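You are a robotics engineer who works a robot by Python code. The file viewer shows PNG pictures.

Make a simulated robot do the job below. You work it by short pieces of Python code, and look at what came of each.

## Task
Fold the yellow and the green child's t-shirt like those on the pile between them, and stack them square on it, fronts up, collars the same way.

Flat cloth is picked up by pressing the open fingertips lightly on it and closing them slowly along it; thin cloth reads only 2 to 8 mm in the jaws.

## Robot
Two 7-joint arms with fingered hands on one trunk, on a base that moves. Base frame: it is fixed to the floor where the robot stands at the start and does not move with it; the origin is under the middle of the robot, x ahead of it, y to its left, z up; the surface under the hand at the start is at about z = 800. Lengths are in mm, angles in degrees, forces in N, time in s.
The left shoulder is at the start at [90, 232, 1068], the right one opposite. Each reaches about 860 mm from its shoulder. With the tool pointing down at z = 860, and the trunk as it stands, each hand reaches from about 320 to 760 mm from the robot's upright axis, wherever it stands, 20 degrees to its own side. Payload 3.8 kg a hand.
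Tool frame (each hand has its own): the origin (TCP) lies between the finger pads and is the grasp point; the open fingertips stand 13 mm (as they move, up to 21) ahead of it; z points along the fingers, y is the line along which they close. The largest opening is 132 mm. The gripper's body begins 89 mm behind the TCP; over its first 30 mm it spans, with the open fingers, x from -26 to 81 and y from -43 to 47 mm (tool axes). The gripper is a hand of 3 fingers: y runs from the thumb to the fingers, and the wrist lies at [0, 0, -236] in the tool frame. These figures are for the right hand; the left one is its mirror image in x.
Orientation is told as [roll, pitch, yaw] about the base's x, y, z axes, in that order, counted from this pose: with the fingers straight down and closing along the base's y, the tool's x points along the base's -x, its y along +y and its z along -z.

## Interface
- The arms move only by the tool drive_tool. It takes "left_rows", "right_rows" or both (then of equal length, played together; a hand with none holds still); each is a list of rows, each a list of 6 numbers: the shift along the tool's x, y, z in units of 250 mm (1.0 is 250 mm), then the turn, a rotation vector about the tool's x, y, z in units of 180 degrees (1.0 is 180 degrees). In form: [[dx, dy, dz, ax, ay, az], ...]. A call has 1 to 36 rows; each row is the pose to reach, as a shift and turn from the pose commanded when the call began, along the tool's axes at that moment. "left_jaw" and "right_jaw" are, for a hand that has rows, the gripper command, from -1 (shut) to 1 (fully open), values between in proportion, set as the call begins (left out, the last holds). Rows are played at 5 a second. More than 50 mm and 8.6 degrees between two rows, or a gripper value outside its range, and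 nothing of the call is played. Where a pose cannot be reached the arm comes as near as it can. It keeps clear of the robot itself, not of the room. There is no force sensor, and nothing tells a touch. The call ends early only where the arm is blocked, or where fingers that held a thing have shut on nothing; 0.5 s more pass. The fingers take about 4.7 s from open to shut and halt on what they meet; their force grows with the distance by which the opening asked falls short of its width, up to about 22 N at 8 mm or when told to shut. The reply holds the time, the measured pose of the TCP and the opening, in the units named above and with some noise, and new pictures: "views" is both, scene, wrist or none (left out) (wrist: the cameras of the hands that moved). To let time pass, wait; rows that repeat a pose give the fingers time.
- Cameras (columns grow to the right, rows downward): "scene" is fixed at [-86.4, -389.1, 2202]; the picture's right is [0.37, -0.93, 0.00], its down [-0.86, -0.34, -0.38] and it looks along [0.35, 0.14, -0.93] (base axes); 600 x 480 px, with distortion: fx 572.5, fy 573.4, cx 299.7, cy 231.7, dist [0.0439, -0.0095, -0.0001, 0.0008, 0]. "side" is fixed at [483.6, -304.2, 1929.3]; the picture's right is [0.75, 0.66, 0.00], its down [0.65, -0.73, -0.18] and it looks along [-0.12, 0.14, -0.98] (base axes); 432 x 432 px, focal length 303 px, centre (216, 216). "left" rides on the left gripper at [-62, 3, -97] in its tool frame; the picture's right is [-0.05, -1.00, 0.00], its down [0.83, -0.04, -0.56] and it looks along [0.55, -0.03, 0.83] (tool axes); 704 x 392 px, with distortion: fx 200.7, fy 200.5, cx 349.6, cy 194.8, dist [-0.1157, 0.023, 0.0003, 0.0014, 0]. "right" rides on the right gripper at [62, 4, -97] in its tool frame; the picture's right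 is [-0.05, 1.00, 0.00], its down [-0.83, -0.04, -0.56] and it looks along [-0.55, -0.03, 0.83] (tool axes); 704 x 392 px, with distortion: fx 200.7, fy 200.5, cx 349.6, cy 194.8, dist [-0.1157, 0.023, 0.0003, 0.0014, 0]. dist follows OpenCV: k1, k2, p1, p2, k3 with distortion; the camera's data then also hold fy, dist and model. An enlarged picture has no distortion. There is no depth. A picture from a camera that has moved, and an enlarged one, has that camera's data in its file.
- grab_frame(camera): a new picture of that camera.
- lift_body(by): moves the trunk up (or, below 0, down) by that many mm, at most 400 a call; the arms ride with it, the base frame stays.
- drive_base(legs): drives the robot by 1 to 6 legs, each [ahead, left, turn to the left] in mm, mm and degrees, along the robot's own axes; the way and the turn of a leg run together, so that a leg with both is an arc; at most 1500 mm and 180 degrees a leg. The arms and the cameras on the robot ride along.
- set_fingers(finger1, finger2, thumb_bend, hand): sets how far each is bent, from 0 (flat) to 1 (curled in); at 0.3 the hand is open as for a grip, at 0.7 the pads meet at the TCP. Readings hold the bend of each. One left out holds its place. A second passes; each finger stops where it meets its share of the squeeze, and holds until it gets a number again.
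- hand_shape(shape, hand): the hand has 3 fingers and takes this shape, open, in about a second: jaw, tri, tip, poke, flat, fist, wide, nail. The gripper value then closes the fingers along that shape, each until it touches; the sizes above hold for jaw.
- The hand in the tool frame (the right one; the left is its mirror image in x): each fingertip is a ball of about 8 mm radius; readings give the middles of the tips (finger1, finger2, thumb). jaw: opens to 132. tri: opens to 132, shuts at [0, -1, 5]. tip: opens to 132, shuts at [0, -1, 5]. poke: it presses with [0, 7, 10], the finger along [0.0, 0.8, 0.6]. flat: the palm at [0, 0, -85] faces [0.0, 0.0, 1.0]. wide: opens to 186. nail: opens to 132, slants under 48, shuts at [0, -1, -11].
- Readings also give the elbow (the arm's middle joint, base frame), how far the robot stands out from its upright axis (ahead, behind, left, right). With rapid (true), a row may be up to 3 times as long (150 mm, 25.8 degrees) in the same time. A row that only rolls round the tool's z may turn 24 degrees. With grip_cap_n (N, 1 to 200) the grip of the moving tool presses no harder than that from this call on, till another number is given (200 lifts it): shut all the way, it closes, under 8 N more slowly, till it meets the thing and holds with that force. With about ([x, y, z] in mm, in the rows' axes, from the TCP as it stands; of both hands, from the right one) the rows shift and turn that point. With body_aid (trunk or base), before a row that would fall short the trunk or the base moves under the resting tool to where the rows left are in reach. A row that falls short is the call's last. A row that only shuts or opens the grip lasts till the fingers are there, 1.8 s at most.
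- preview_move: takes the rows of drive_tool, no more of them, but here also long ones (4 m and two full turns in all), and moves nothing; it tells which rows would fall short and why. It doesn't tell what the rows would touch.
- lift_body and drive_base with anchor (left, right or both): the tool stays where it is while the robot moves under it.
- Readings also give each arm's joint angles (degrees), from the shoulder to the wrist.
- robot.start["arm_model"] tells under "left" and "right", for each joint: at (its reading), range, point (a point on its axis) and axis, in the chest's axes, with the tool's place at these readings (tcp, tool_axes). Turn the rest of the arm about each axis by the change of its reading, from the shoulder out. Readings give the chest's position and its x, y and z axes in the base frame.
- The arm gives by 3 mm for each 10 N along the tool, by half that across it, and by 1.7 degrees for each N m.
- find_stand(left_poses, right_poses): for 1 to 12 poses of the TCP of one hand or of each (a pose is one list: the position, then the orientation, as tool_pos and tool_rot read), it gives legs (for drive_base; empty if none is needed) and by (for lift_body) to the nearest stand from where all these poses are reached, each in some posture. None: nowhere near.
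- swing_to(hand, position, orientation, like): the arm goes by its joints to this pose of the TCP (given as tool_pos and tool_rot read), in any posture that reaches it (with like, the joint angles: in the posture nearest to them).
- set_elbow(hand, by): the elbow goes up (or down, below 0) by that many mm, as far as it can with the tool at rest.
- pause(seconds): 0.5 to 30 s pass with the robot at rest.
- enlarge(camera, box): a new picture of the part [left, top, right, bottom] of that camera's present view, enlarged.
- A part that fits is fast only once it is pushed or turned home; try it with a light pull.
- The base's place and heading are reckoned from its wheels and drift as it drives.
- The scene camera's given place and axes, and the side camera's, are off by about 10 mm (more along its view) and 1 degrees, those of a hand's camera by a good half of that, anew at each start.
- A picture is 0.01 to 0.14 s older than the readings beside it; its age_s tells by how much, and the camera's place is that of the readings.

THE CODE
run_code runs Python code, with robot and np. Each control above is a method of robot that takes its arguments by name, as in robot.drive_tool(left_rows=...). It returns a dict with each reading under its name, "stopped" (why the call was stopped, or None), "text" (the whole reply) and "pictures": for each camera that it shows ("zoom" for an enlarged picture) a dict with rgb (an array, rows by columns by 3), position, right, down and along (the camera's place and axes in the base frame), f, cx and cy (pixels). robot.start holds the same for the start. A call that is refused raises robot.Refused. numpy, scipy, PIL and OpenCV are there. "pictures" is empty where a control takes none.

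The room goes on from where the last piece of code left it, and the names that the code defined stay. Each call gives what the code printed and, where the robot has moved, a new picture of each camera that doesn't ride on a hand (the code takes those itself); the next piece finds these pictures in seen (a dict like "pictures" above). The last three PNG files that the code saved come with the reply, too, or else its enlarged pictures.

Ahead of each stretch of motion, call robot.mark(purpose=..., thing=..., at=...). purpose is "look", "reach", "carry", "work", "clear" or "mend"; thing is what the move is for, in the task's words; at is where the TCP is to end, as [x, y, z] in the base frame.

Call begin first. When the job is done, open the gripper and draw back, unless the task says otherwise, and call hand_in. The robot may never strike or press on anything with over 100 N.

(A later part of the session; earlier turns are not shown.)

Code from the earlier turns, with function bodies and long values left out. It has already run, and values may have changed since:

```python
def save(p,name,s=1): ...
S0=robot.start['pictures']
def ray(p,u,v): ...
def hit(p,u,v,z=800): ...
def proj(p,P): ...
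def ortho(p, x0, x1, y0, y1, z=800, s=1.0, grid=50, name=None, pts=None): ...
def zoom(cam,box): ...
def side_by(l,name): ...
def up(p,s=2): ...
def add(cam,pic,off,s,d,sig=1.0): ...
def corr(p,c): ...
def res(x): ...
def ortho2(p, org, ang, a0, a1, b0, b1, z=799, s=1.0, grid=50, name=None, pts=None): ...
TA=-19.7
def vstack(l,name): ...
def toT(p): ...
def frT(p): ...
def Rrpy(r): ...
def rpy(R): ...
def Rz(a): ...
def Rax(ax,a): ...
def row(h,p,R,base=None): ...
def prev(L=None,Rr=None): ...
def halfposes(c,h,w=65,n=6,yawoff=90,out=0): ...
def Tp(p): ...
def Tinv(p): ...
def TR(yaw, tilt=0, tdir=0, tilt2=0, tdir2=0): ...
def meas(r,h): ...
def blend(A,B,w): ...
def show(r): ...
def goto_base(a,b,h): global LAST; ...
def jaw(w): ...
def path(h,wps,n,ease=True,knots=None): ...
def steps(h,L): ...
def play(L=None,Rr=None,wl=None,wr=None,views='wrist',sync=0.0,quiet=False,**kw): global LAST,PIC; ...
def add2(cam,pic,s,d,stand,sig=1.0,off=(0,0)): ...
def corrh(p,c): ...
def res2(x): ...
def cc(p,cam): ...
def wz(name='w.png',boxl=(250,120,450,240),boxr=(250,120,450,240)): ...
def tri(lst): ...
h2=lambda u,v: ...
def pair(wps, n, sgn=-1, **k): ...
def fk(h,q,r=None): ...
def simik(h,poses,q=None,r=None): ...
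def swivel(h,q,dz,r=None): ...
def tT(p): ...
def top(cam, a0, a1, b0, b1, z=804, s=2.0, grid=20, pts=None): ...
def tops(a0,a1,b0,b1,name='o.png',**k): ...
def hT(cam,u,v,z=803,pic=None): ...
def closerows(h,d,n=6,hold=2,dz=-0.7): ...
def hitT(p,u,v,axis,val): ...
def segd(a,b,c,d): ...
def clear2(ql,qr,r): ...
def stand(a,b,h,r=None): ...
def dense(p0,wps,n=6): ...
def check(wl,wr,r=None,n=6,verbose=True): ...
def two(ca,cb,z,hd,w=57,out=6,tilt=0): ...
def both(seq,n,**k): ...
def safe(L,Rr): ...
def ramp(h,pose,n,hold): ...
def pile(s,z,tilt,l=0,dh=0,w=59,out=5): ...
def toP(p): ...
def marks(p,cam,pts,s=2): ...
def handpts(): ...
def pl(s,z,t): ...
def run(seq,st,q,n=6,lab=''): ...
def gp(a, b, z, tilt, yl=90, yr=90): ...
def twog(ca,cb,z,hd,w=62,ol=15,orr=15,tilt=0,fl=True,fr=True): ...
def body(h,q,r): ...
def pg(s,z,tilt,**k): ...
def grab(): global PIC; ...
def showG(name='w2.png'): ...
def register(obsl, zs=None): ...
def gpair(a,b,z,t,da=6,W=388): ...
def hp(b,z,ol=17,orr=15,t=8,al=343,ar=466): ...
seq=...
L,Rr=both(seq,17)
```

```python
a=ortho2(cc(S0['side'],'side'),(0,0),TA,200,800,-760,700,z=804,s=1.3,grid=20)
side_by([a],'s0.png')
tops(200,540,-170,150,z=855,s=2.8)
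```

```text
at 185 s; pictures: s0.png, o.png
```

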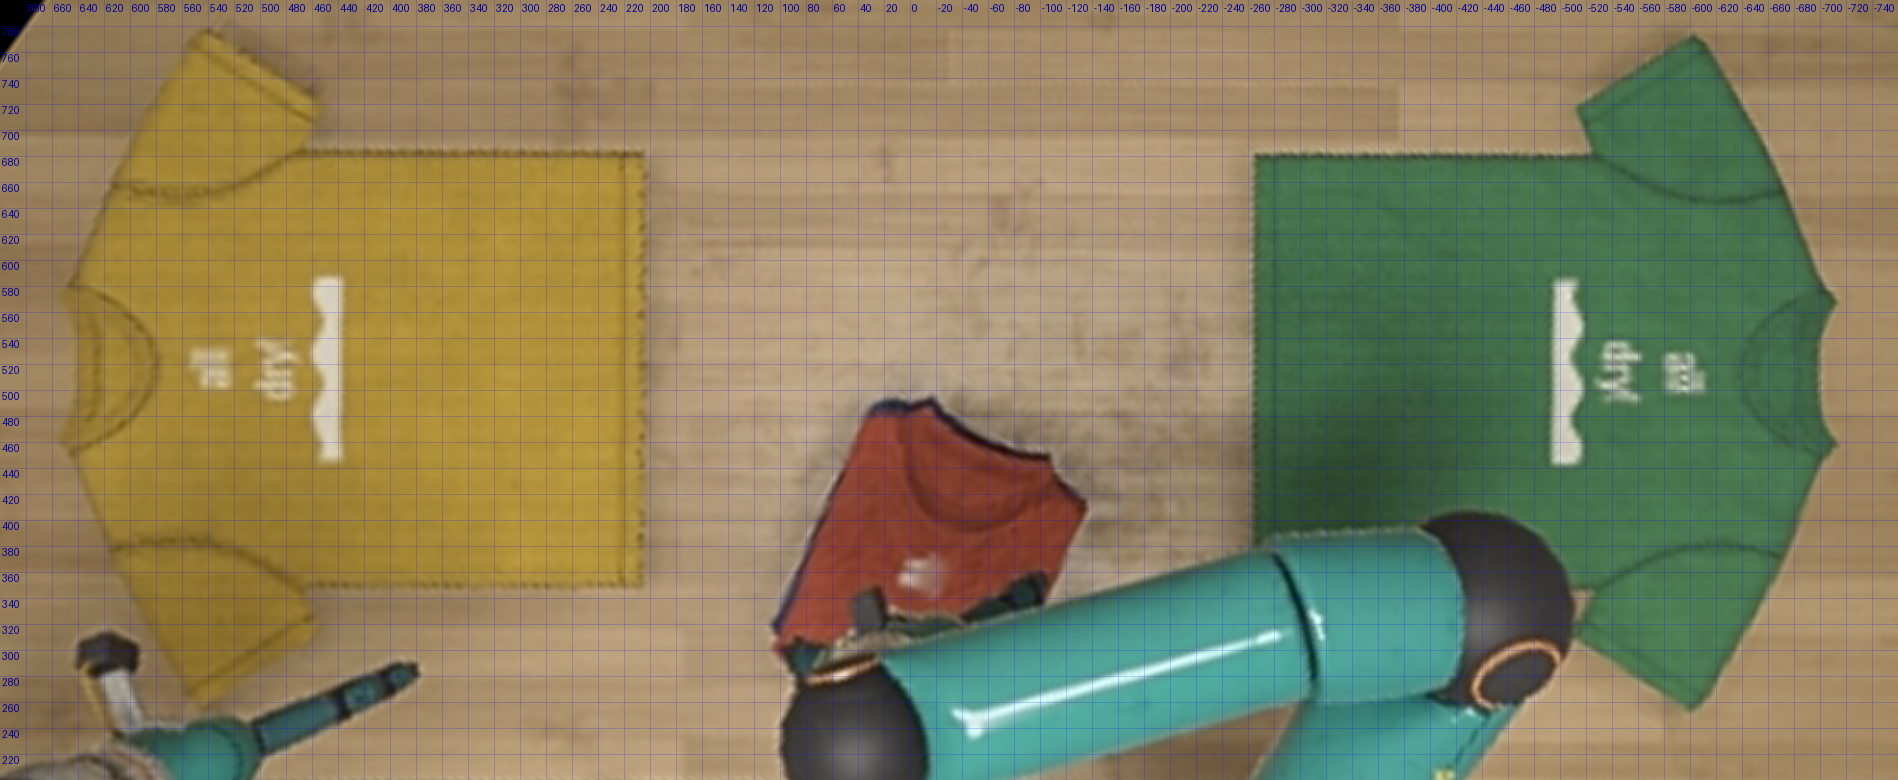

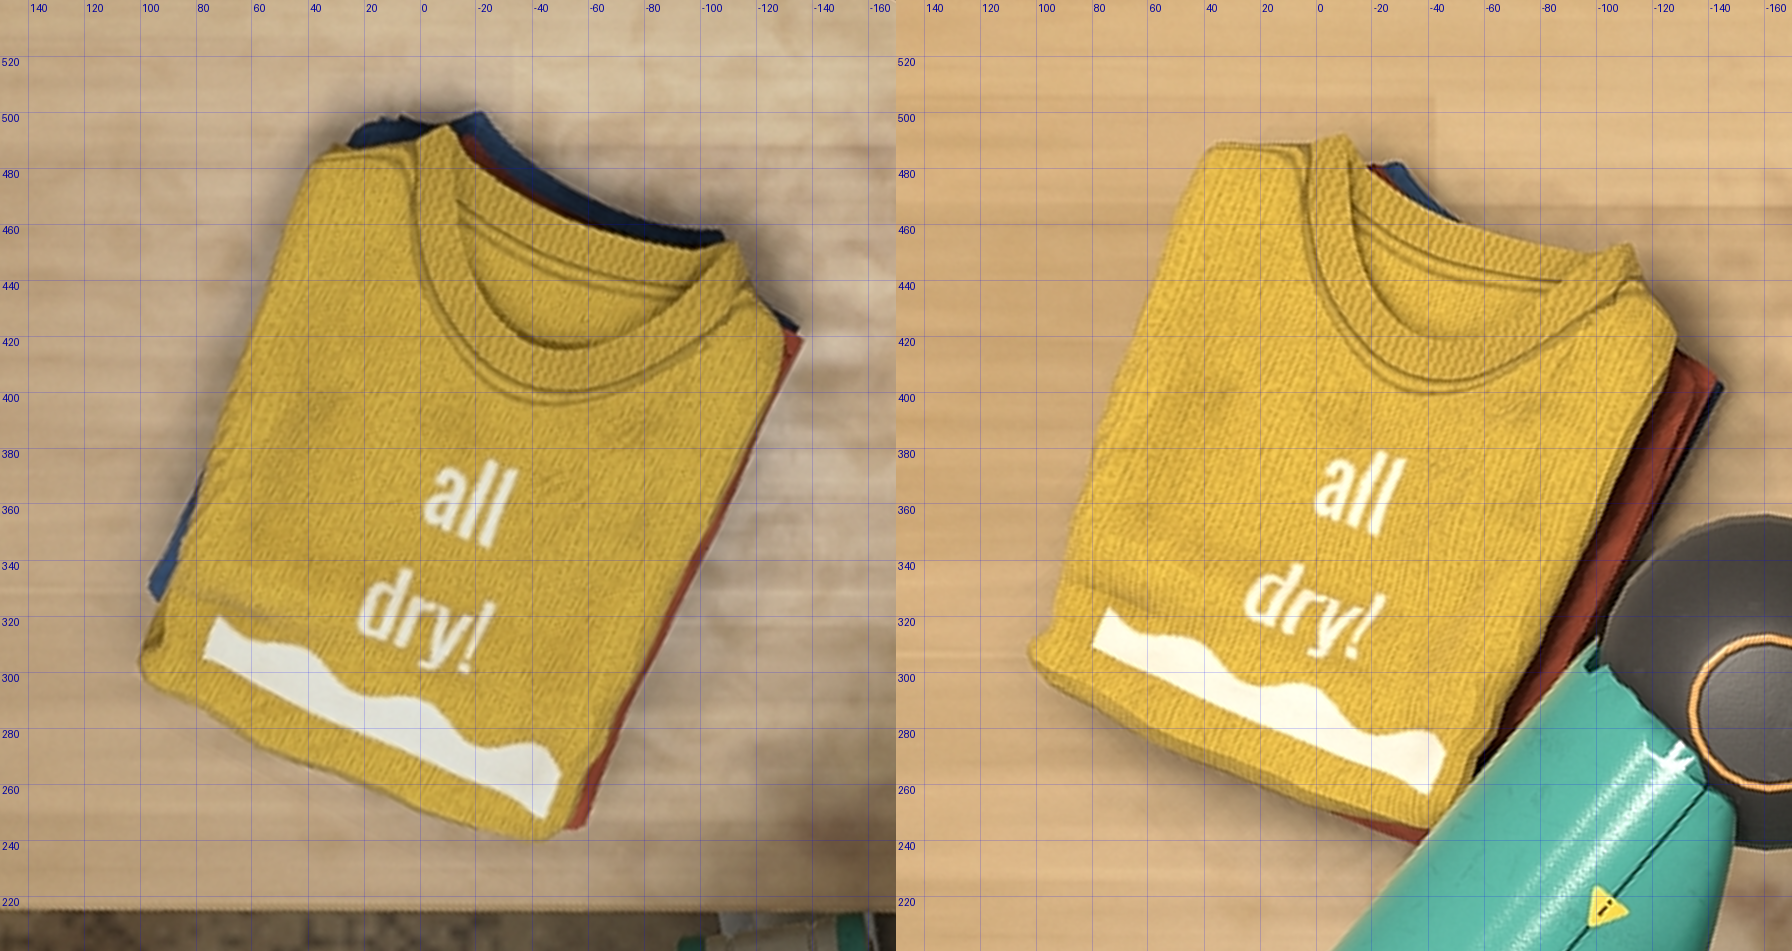

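```python
for c,u,v,z in [('left',845,352,805),('left',884,78,805),('left',335,370,812),('left',305,290,812),('left',260,150,812),('left',215,5,812),('left',400,406,812),('right',516,1076-784,805),('right',1076,1125-784,812),('right',1105,980-784,812),('right',1140,790-784,812),('right',1000,1184-784,812)]:
    print(c,u,v,hT(c,u,v,z).round())
a=zoom('left',[100,0,460,230]); b=zoom('right',[240,0,600,230]); side_by([a,b],'w.png')
```

```text
left 845 352 [ 356. -567.  805.]
left 884 78 [ 459. -570.  805.]
left 335 370 [ 343. -353.  812.]
left 305 290 [ 377. -347.  812.]
left 260 150 [ 428. -340.  812.]
left 215 5 [ 469. -340.  812.]
left 400 406 [ 328. -381.  812.]
right 516 292 [ 455. -573.  805.]
right 1076 341 [ 483. -344.  812.]
right 1105 196 [ 426. -346.  812.]
right 1140 6 [ 369. -351.  812.]
right 1000 400 [ 508. -375.  812.]
at 185 s; pictures: w.png
```

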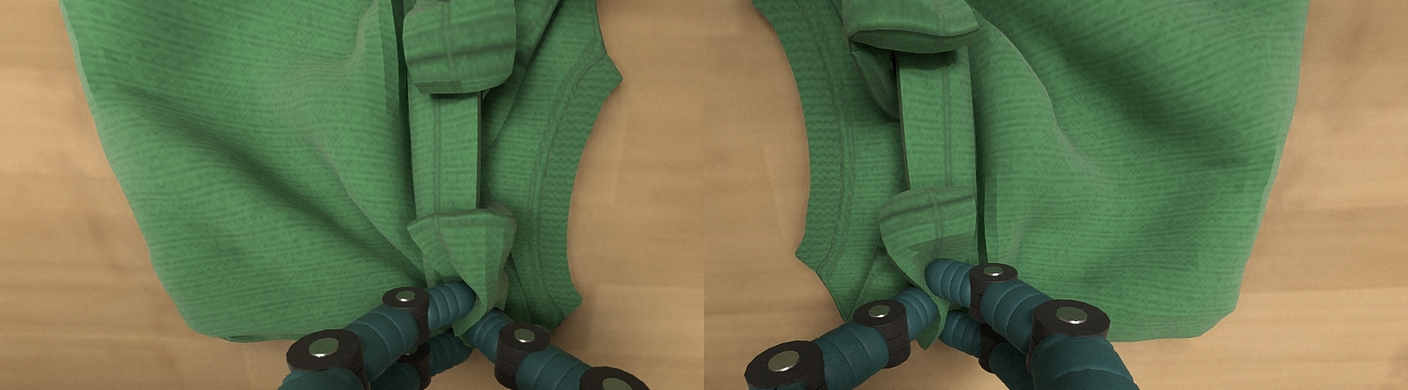

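```python
seq=[(hp(-486,868,al=351)[0],hp(-496,858,ar=474)[1]),(hp(-474,856,al=351)[0],hp(-492,850,ar=474)[1])]
seq=[((l[0],TR(0,17,0)),(r_[0],TR(0,15,180))) for l,r_ in seq]
L,Rr=both(seq,5)
if safe(L,Rr):
    robot.mark(purpose="work",thing="green t-shirt",at=[float(v) for v in L[-1][0]])
    r=play(L,Rr)
    vstack([up(PIC['left']),up(PIC['right'])],'w2.png')
    tops(260,560,-640,-300,z=810,s=2.6)
```

```text
ok every row is in reach clear (19, 5, 5) elbows -180 -677 [10.9, 0.0, 4.8, 0.0]
t 186.2 stopped None | base T [ -61.8 -236.9] 5.0 chest [-91.2, -209.8, 1053.0] trunk [-353.0, 129.0] out [630.0, 280.0, 320.0, 530.0]
  left T [ 352.  -473.6  856.1] err [1.  0.4 0.1] [-0.1  0.   0.2] w 2.2 elbowT [ 271.5 -179.7 1135.9] q [141, -3, -88, 69, -87, 79, 7]
     tips [[-11.4, 4.1, 5.4], [11.9, 3.3, 4.2], [-0.7, -8.9, 2.0]] [0.72, 0.72, 0.68]
  right T [ 474.6 -491.8  849.9] err [ 0.6  0.2 -0.1] [-0.2  0.3  0. ] w 0.0 elbowT [ 299.5 -672.4 1101. ] q [111, 76, -80, 89, 109, -96, -47]
     tips [[11.9, 5.4, 6.2], [-11.7, 8.8, 3.5], [0.3, -6.5, 4.1]] [0.71, 0.7, 0.7]
at 188 s; pictures: scene, side, w2.png, o.png
```

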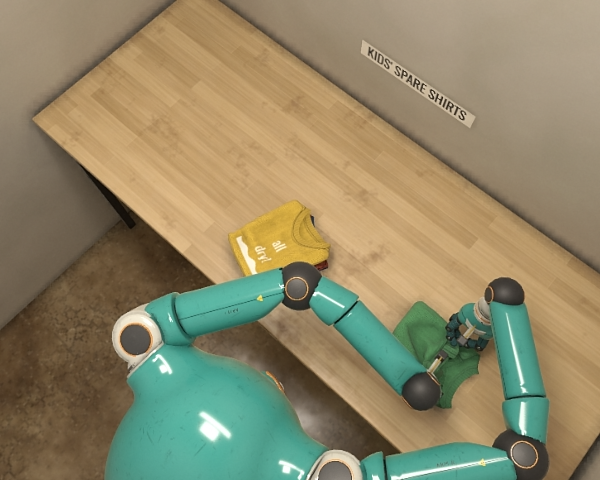

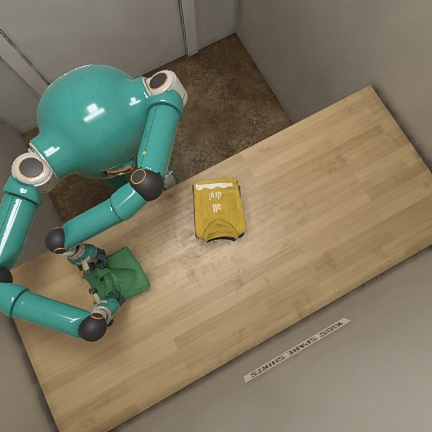

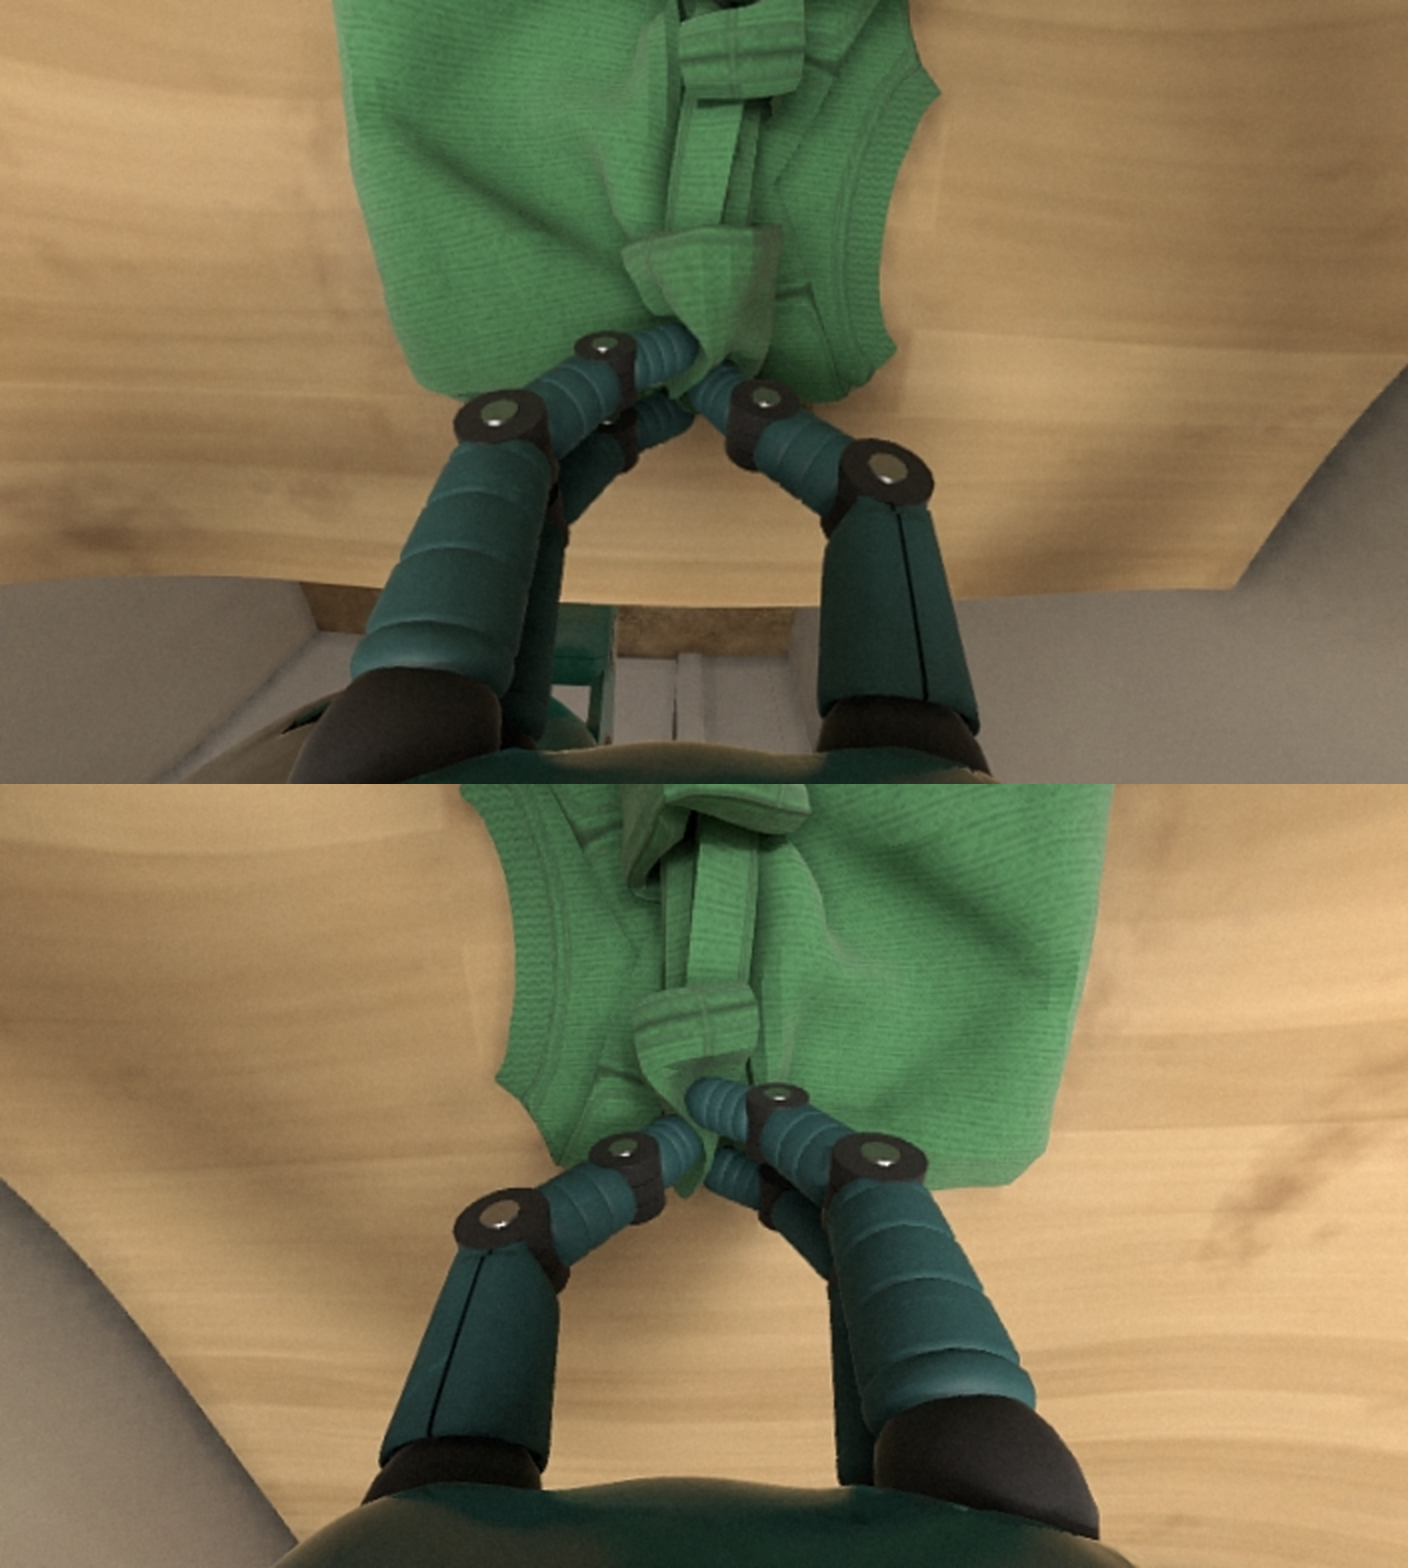

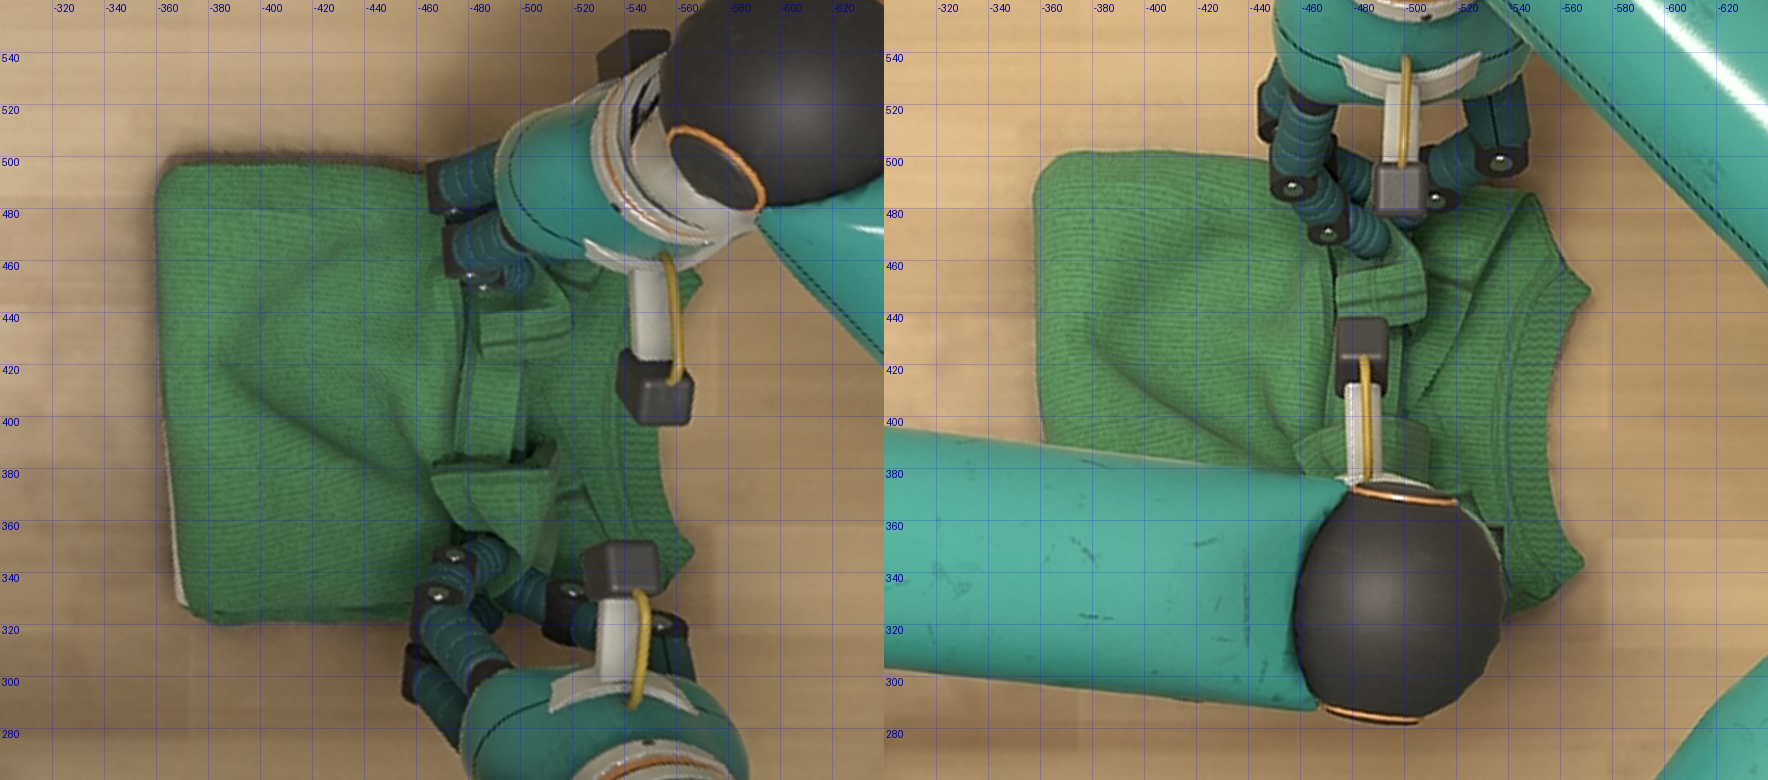

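```python
def hq(bl,zl,br,zr,ol,orr,al=350,ar=473): return (Tp([al,bl,zl]),TR(0,ol,0)),(Tp([ar,br,zr]),TR(0,orr,180))
seq=[hq(-458,905,-468,905,19,13),hq(-413,946,-420,949,21,10),hq(-362,968,-367,973,22,9),hq(-330,960,-337,968,22,9,349,472)]
L,Rr=both(seq,11)
if safe(L,Rr):
    robot.mark(purpose="mend",thing="green t-shirt",at=[float(v) for v in L[-1][0]])
    r=play(L,Rr)
    vstack([up(PIC['left']),up(PIC['right'])],'w2.png')
    tops(260,600,-640,-260,z=808,s=2.4)
```

```text
ok every row is in reach clear (17, 5, 5) elbows -36 -673 [30.0, 1.0, 31.3, 1.4]
t 193.5 stopped None | base T [ -61.8 -236.9] 5.0 chest [-90.8, -210.0, 1051.6] trunk [-353.0, 129.0] out [620.0, 280.0, 300.0, 440.0]
  left T [ 350.  -329.9  959.4] err [ 1.   0.1 -0.6] [ 0.3  0.  -0. ] w 2.2 elbowT [ 292.5  -36.8 1224.1] q [148, 26, -83, 104, -84, 84, 14]
     tips [[-11.4, 4.1, 5.4], [11.9, 3.3, 4.2], [-0.7, -8.9, 2.0]] [0.72, 0.72, 0.68]
  right T [ 472.7 -336.   966.8] err [ 0.7  1.  -1.2] [-0.   0.2  0.1] w 0.0 elbowT [ 343.8 -578.5 1150.1] q [127, 60, -76, 86, 113, -103, -28]
     tips [[11.9, 5.4, 6.2], [-11.7, 8.8, 3.5], [0.3, -6.5, 4.1]] [0.71, 0.7, 0.7]
at 194 s; pictures: scene, side, w2.png, o.png
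```

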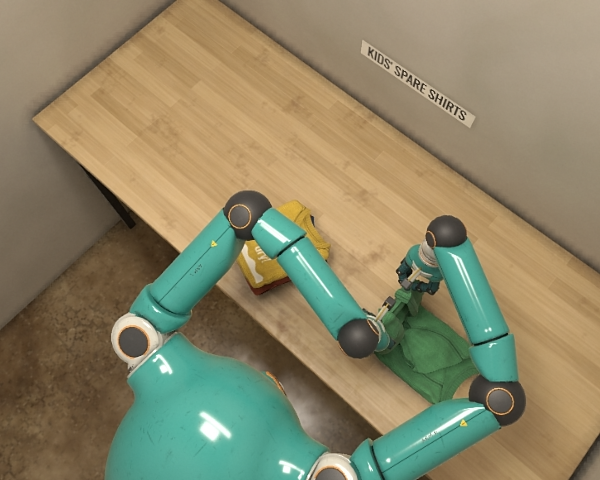

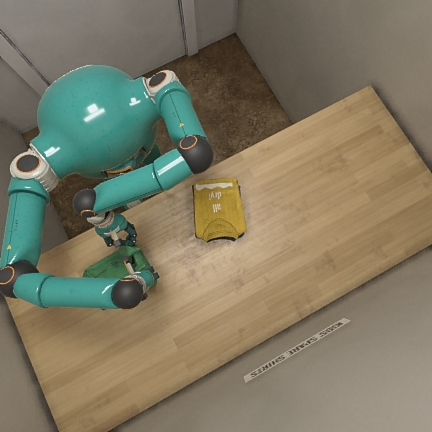

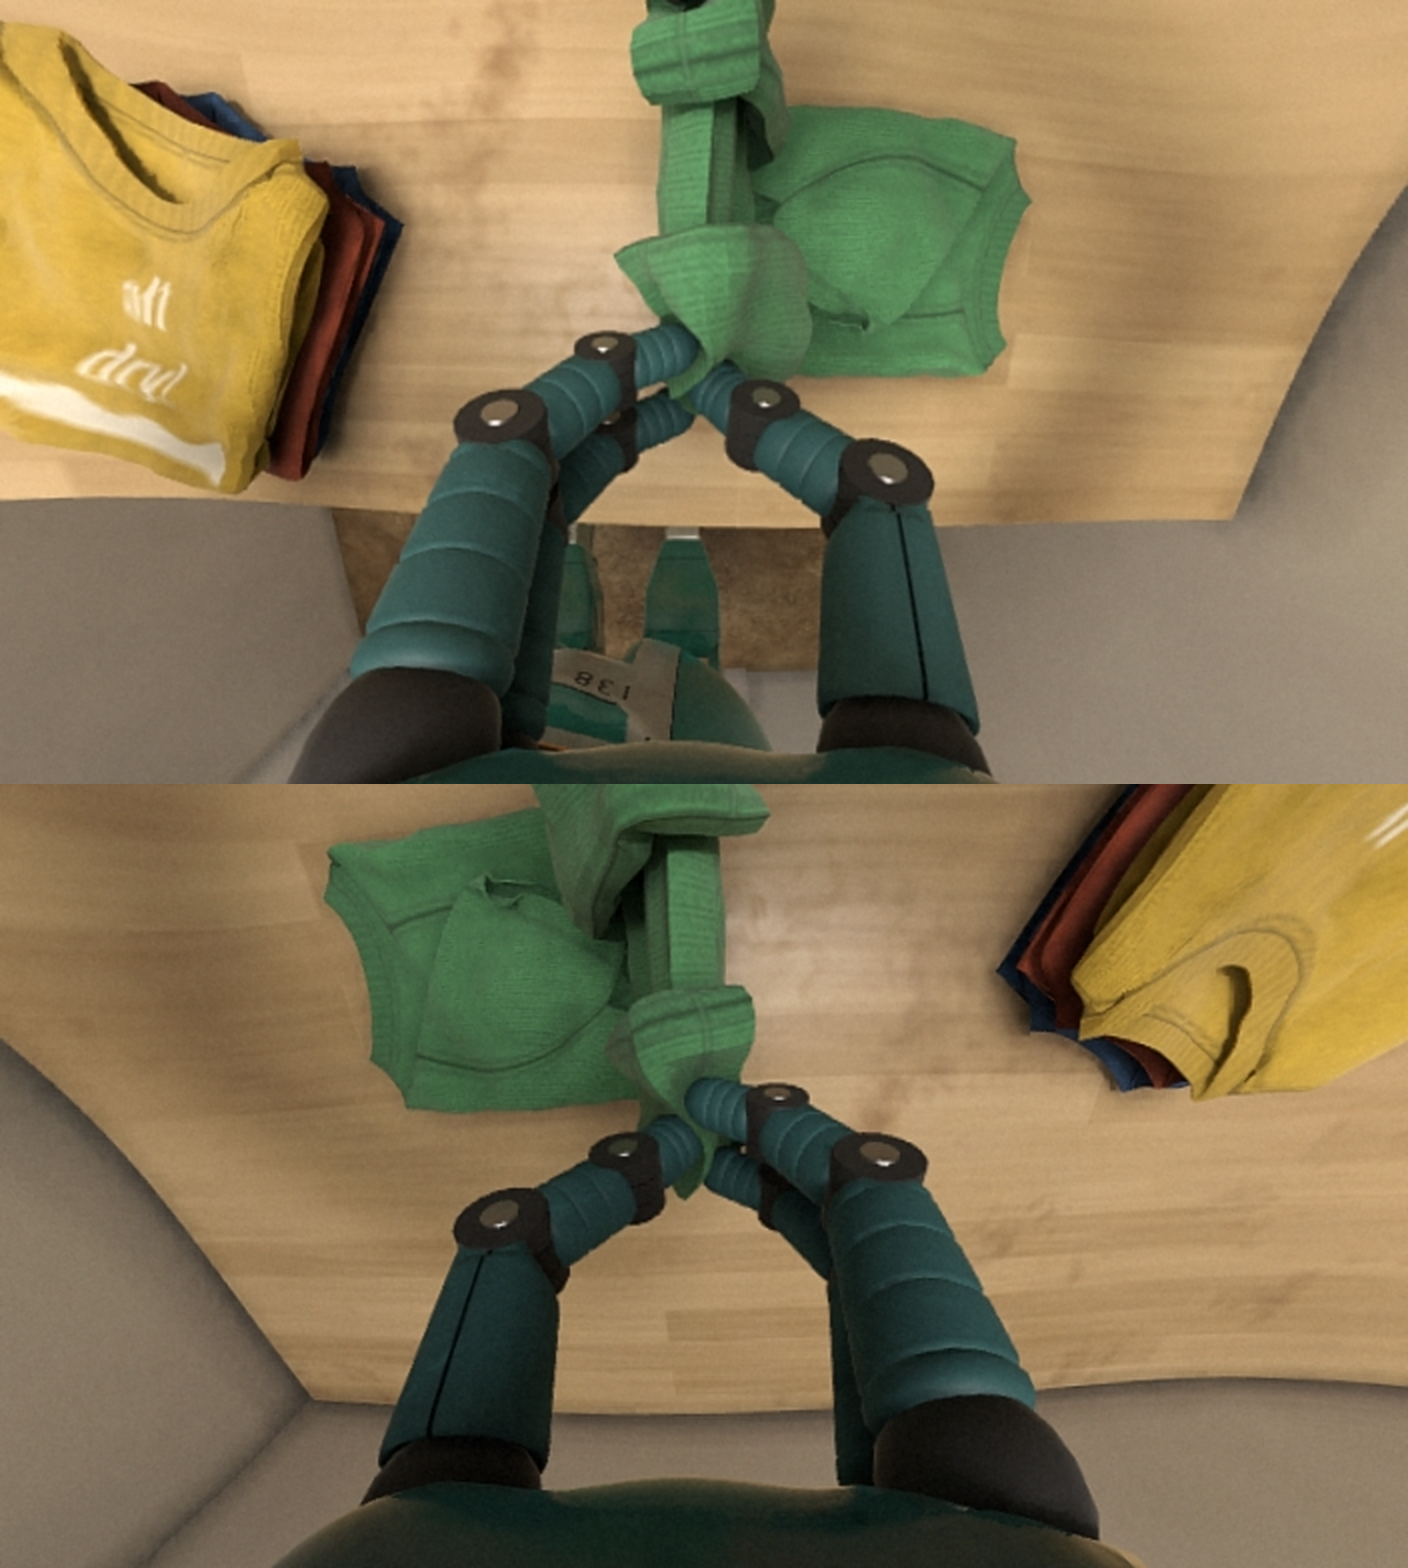

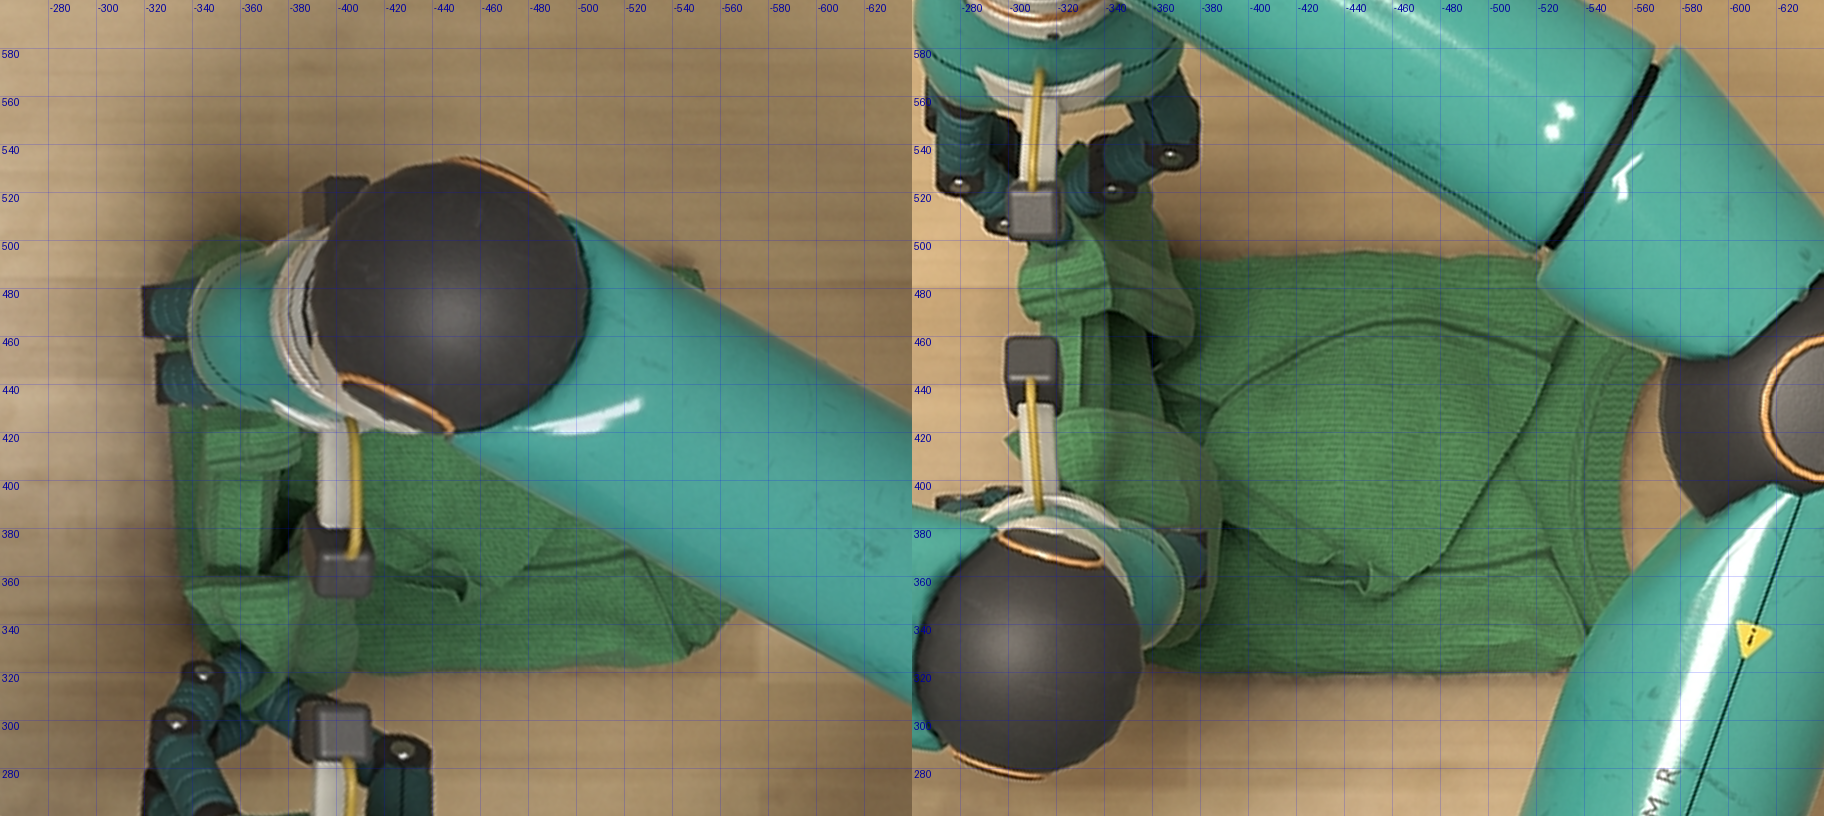

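```python
seq=[hq(-352,948,-360,958,22,9,350,473),hq(-392,926,-403,936,21,10,350,473),hq(-420,903,-432,913,20,12,350,473)]
L,Rr=both(seq,7)
if safe(L,Rr):
    robot.mark(purpose="work",thing="green t-shirt",at=[float(v) for v in L[-1][0]])
    r=play(L,Rr)
    vstack([up(PIC['left']),up(PIC['right'])],'w2.png')
    tops(260,600,-640,-260,z=812,s=2.4)
```

```text
ok every row is in reach clear (18, 5, 5) elbows -43 -646 [23.7, 0.5, 25.3, 1.0]
t 195.5 stopped None | base T [ -61.8 -236.9] 5.0 chest [-90.7, -209.7, 1052.4] trunk [-353.0, 129.0] out [620.0, 280.0, 310.0, 500.0]
  left T [ 350.8 -419.7  902.9] err [ 0.8  0.3 -0.1] [-0.1  0.1  0.3] w 2.2 elbowT [ 287.9 -126.4 1179.2] q [145, 9, -86, 86, -87, 81, 13]
     tips [[-11.4, 4.1, 5.4], [11.9, 3.3, 4.2], [-0.7, -8.9, 2.0]] [0.72, 0.72, 0.68]
  right T [ 473.9 -432.   912.5] err [ 0.9 -0.  -0.5] [-0.1 -0.1  0.1] w 0.0 elbowT [ 314.4 -646.2 1125. ] q [119, 72, -78, 91, 111, -100, -38]
     tips [[11.9, 5.4, 6.2], [-11.7, 8.8, 3.5], [0.3, -6.5, 4.1]] [0.71, 0.7, 0.7]
at 195 s; pictures: scene, side, w2.png, o.png
```

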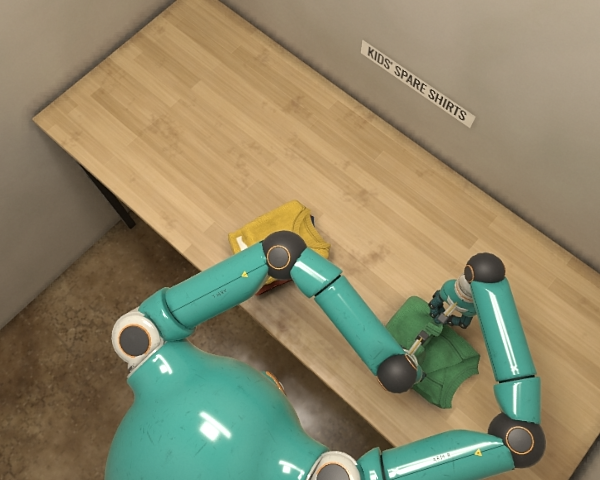

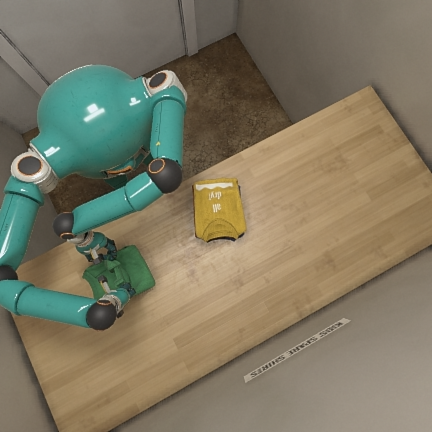

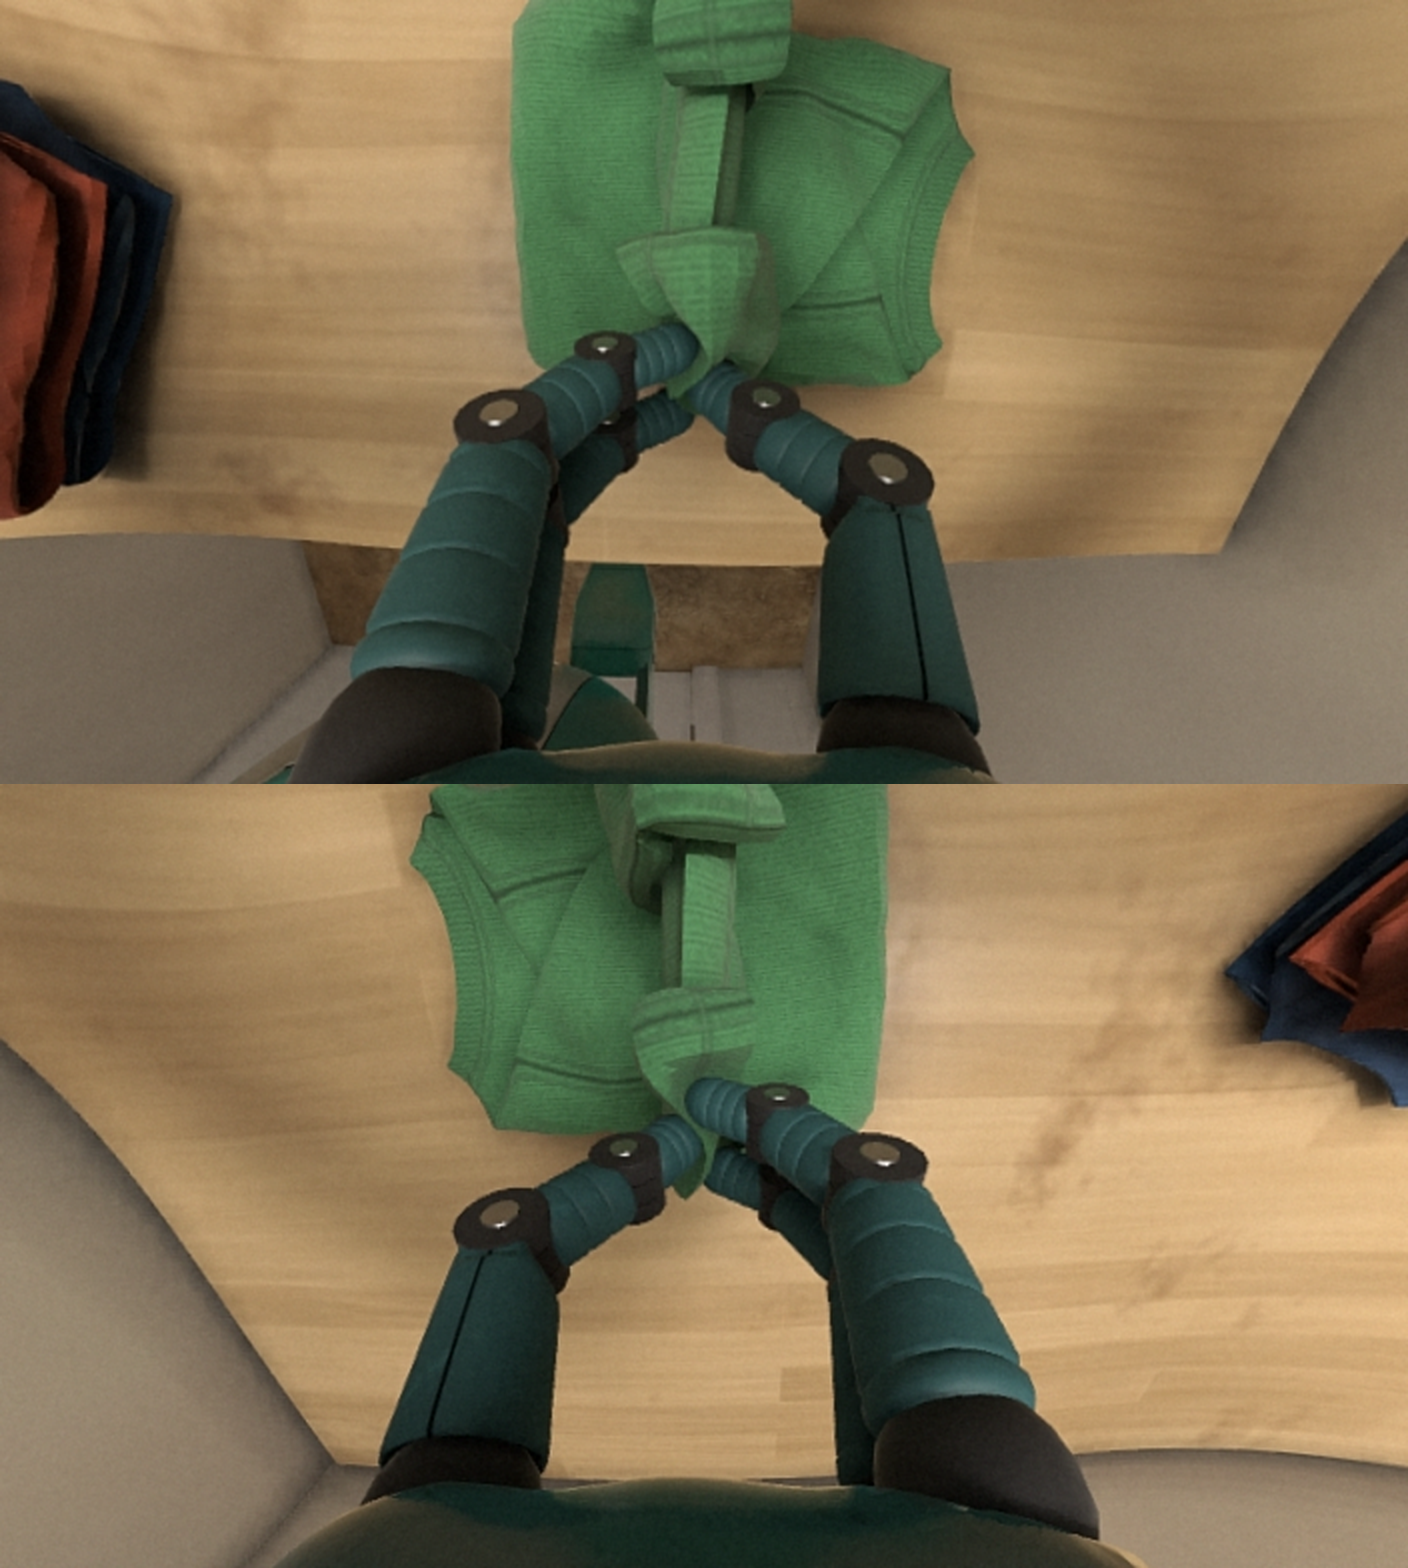

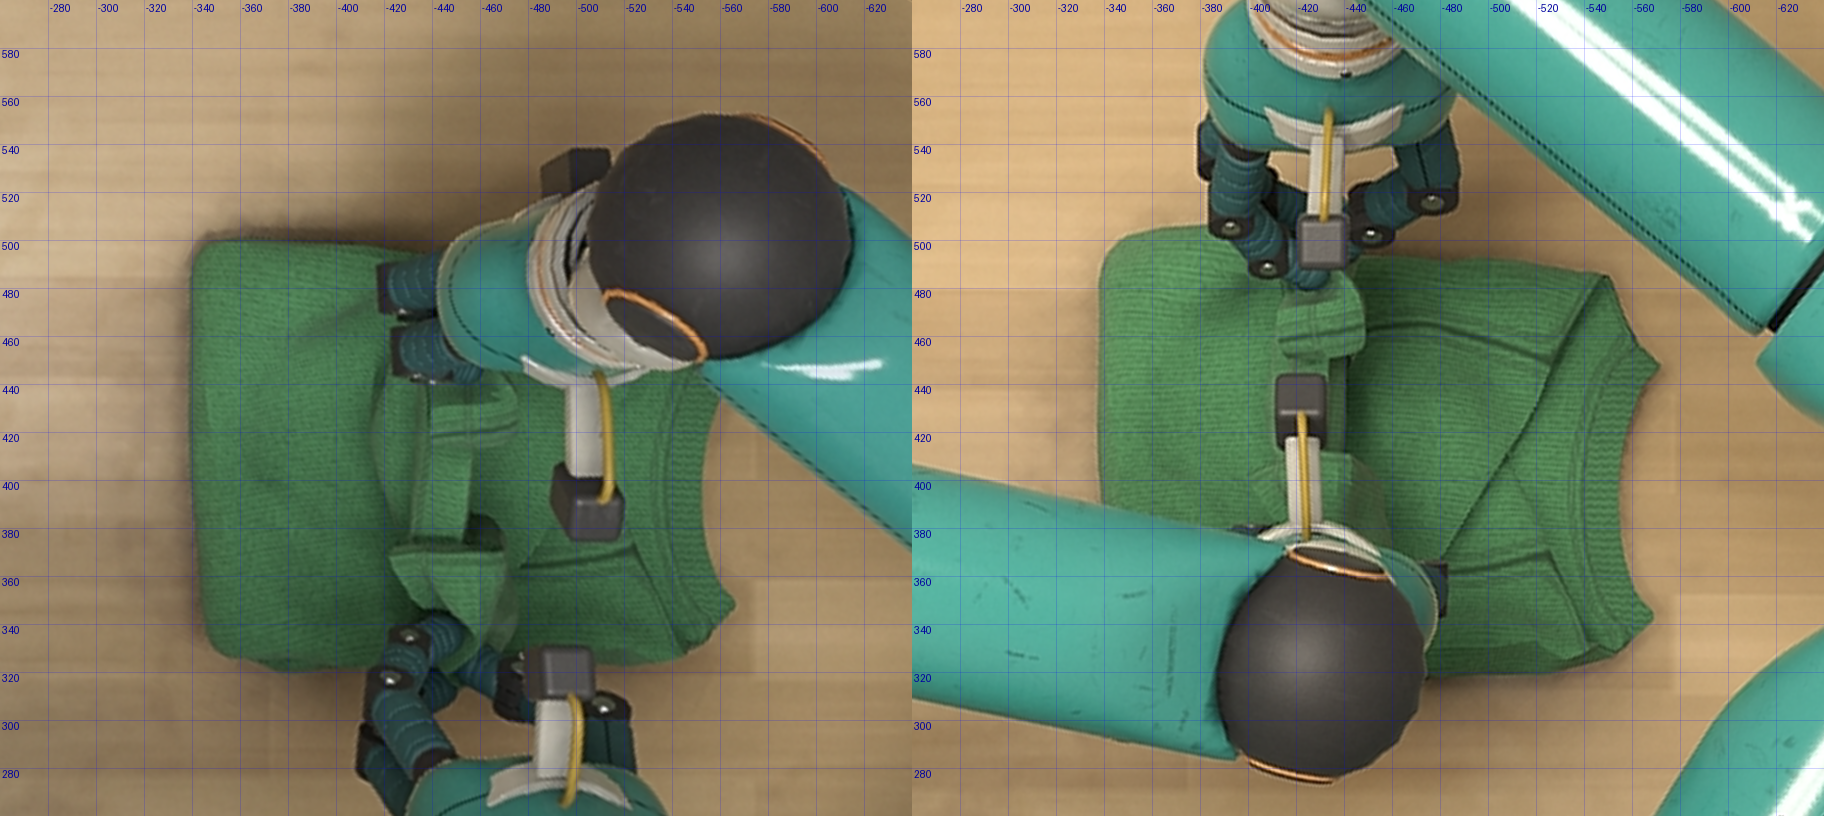

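```python
seq=[hq(-448,880,-463,887,18,14,348,471),hq(-471,849,-488,850,17,15,347.5,470.5)]
L,Rr=both(seq,6)
if safe(L,Rr):
    robot.mark(purpose="work",thing="green t-shirt",at=[float(v) for v in L[-1][0]])
    r=play(L,Rr)
    vstack([up(PIC['left']),up(PIC['right'])],'w2.png')
    tops(260,560,-640,-300,z=810,s=2.6)
```

```text
ok every row is in reach clear (21, 5, 5) elbows -132 -674 [18.6, 1.0, 21.1, 1.0]
t 197.2 stopped None | base T [ -61.8 -236.9] 5.0 chest [-90.9, -209.8, 1052.3] trunk [-353.0, 129.0] out [630.0, 280.0, 320.0, 530.0]
  left T [ 349.2 -470.7  848.2] err [ 1.7  0.3 -0.8] [-0.2 -0.3  0.3] w 2.2 elbowT [ 274.3 -177.9 1133.1] q [141, -3, -88, 70, -88, 79, 9]
     tips [[-11.4, 4.1, 5.4], [11.9, 3.3, 4.2], [-0.7, -8.9, 2.0]] [0.72, 0.72, 0.68]
  right T [ 471.4 -488.7  849.8] err [ 0.9 -0.7 -0.2] [-0.3  0.  -0.1] w 0.0 elbowT [ 298.3 -673.  1101.9] q [112, 76, -81, 90, 109, -95, -46]
     tips [[11.9, 5.4, 6.2], [-11.7, 8.8, 3.5], [0.3, -6.5, 4.1]] [0.71, 0.7, 0.7]
at 198 s; pictures: scene, side, w2.png, o.png
```

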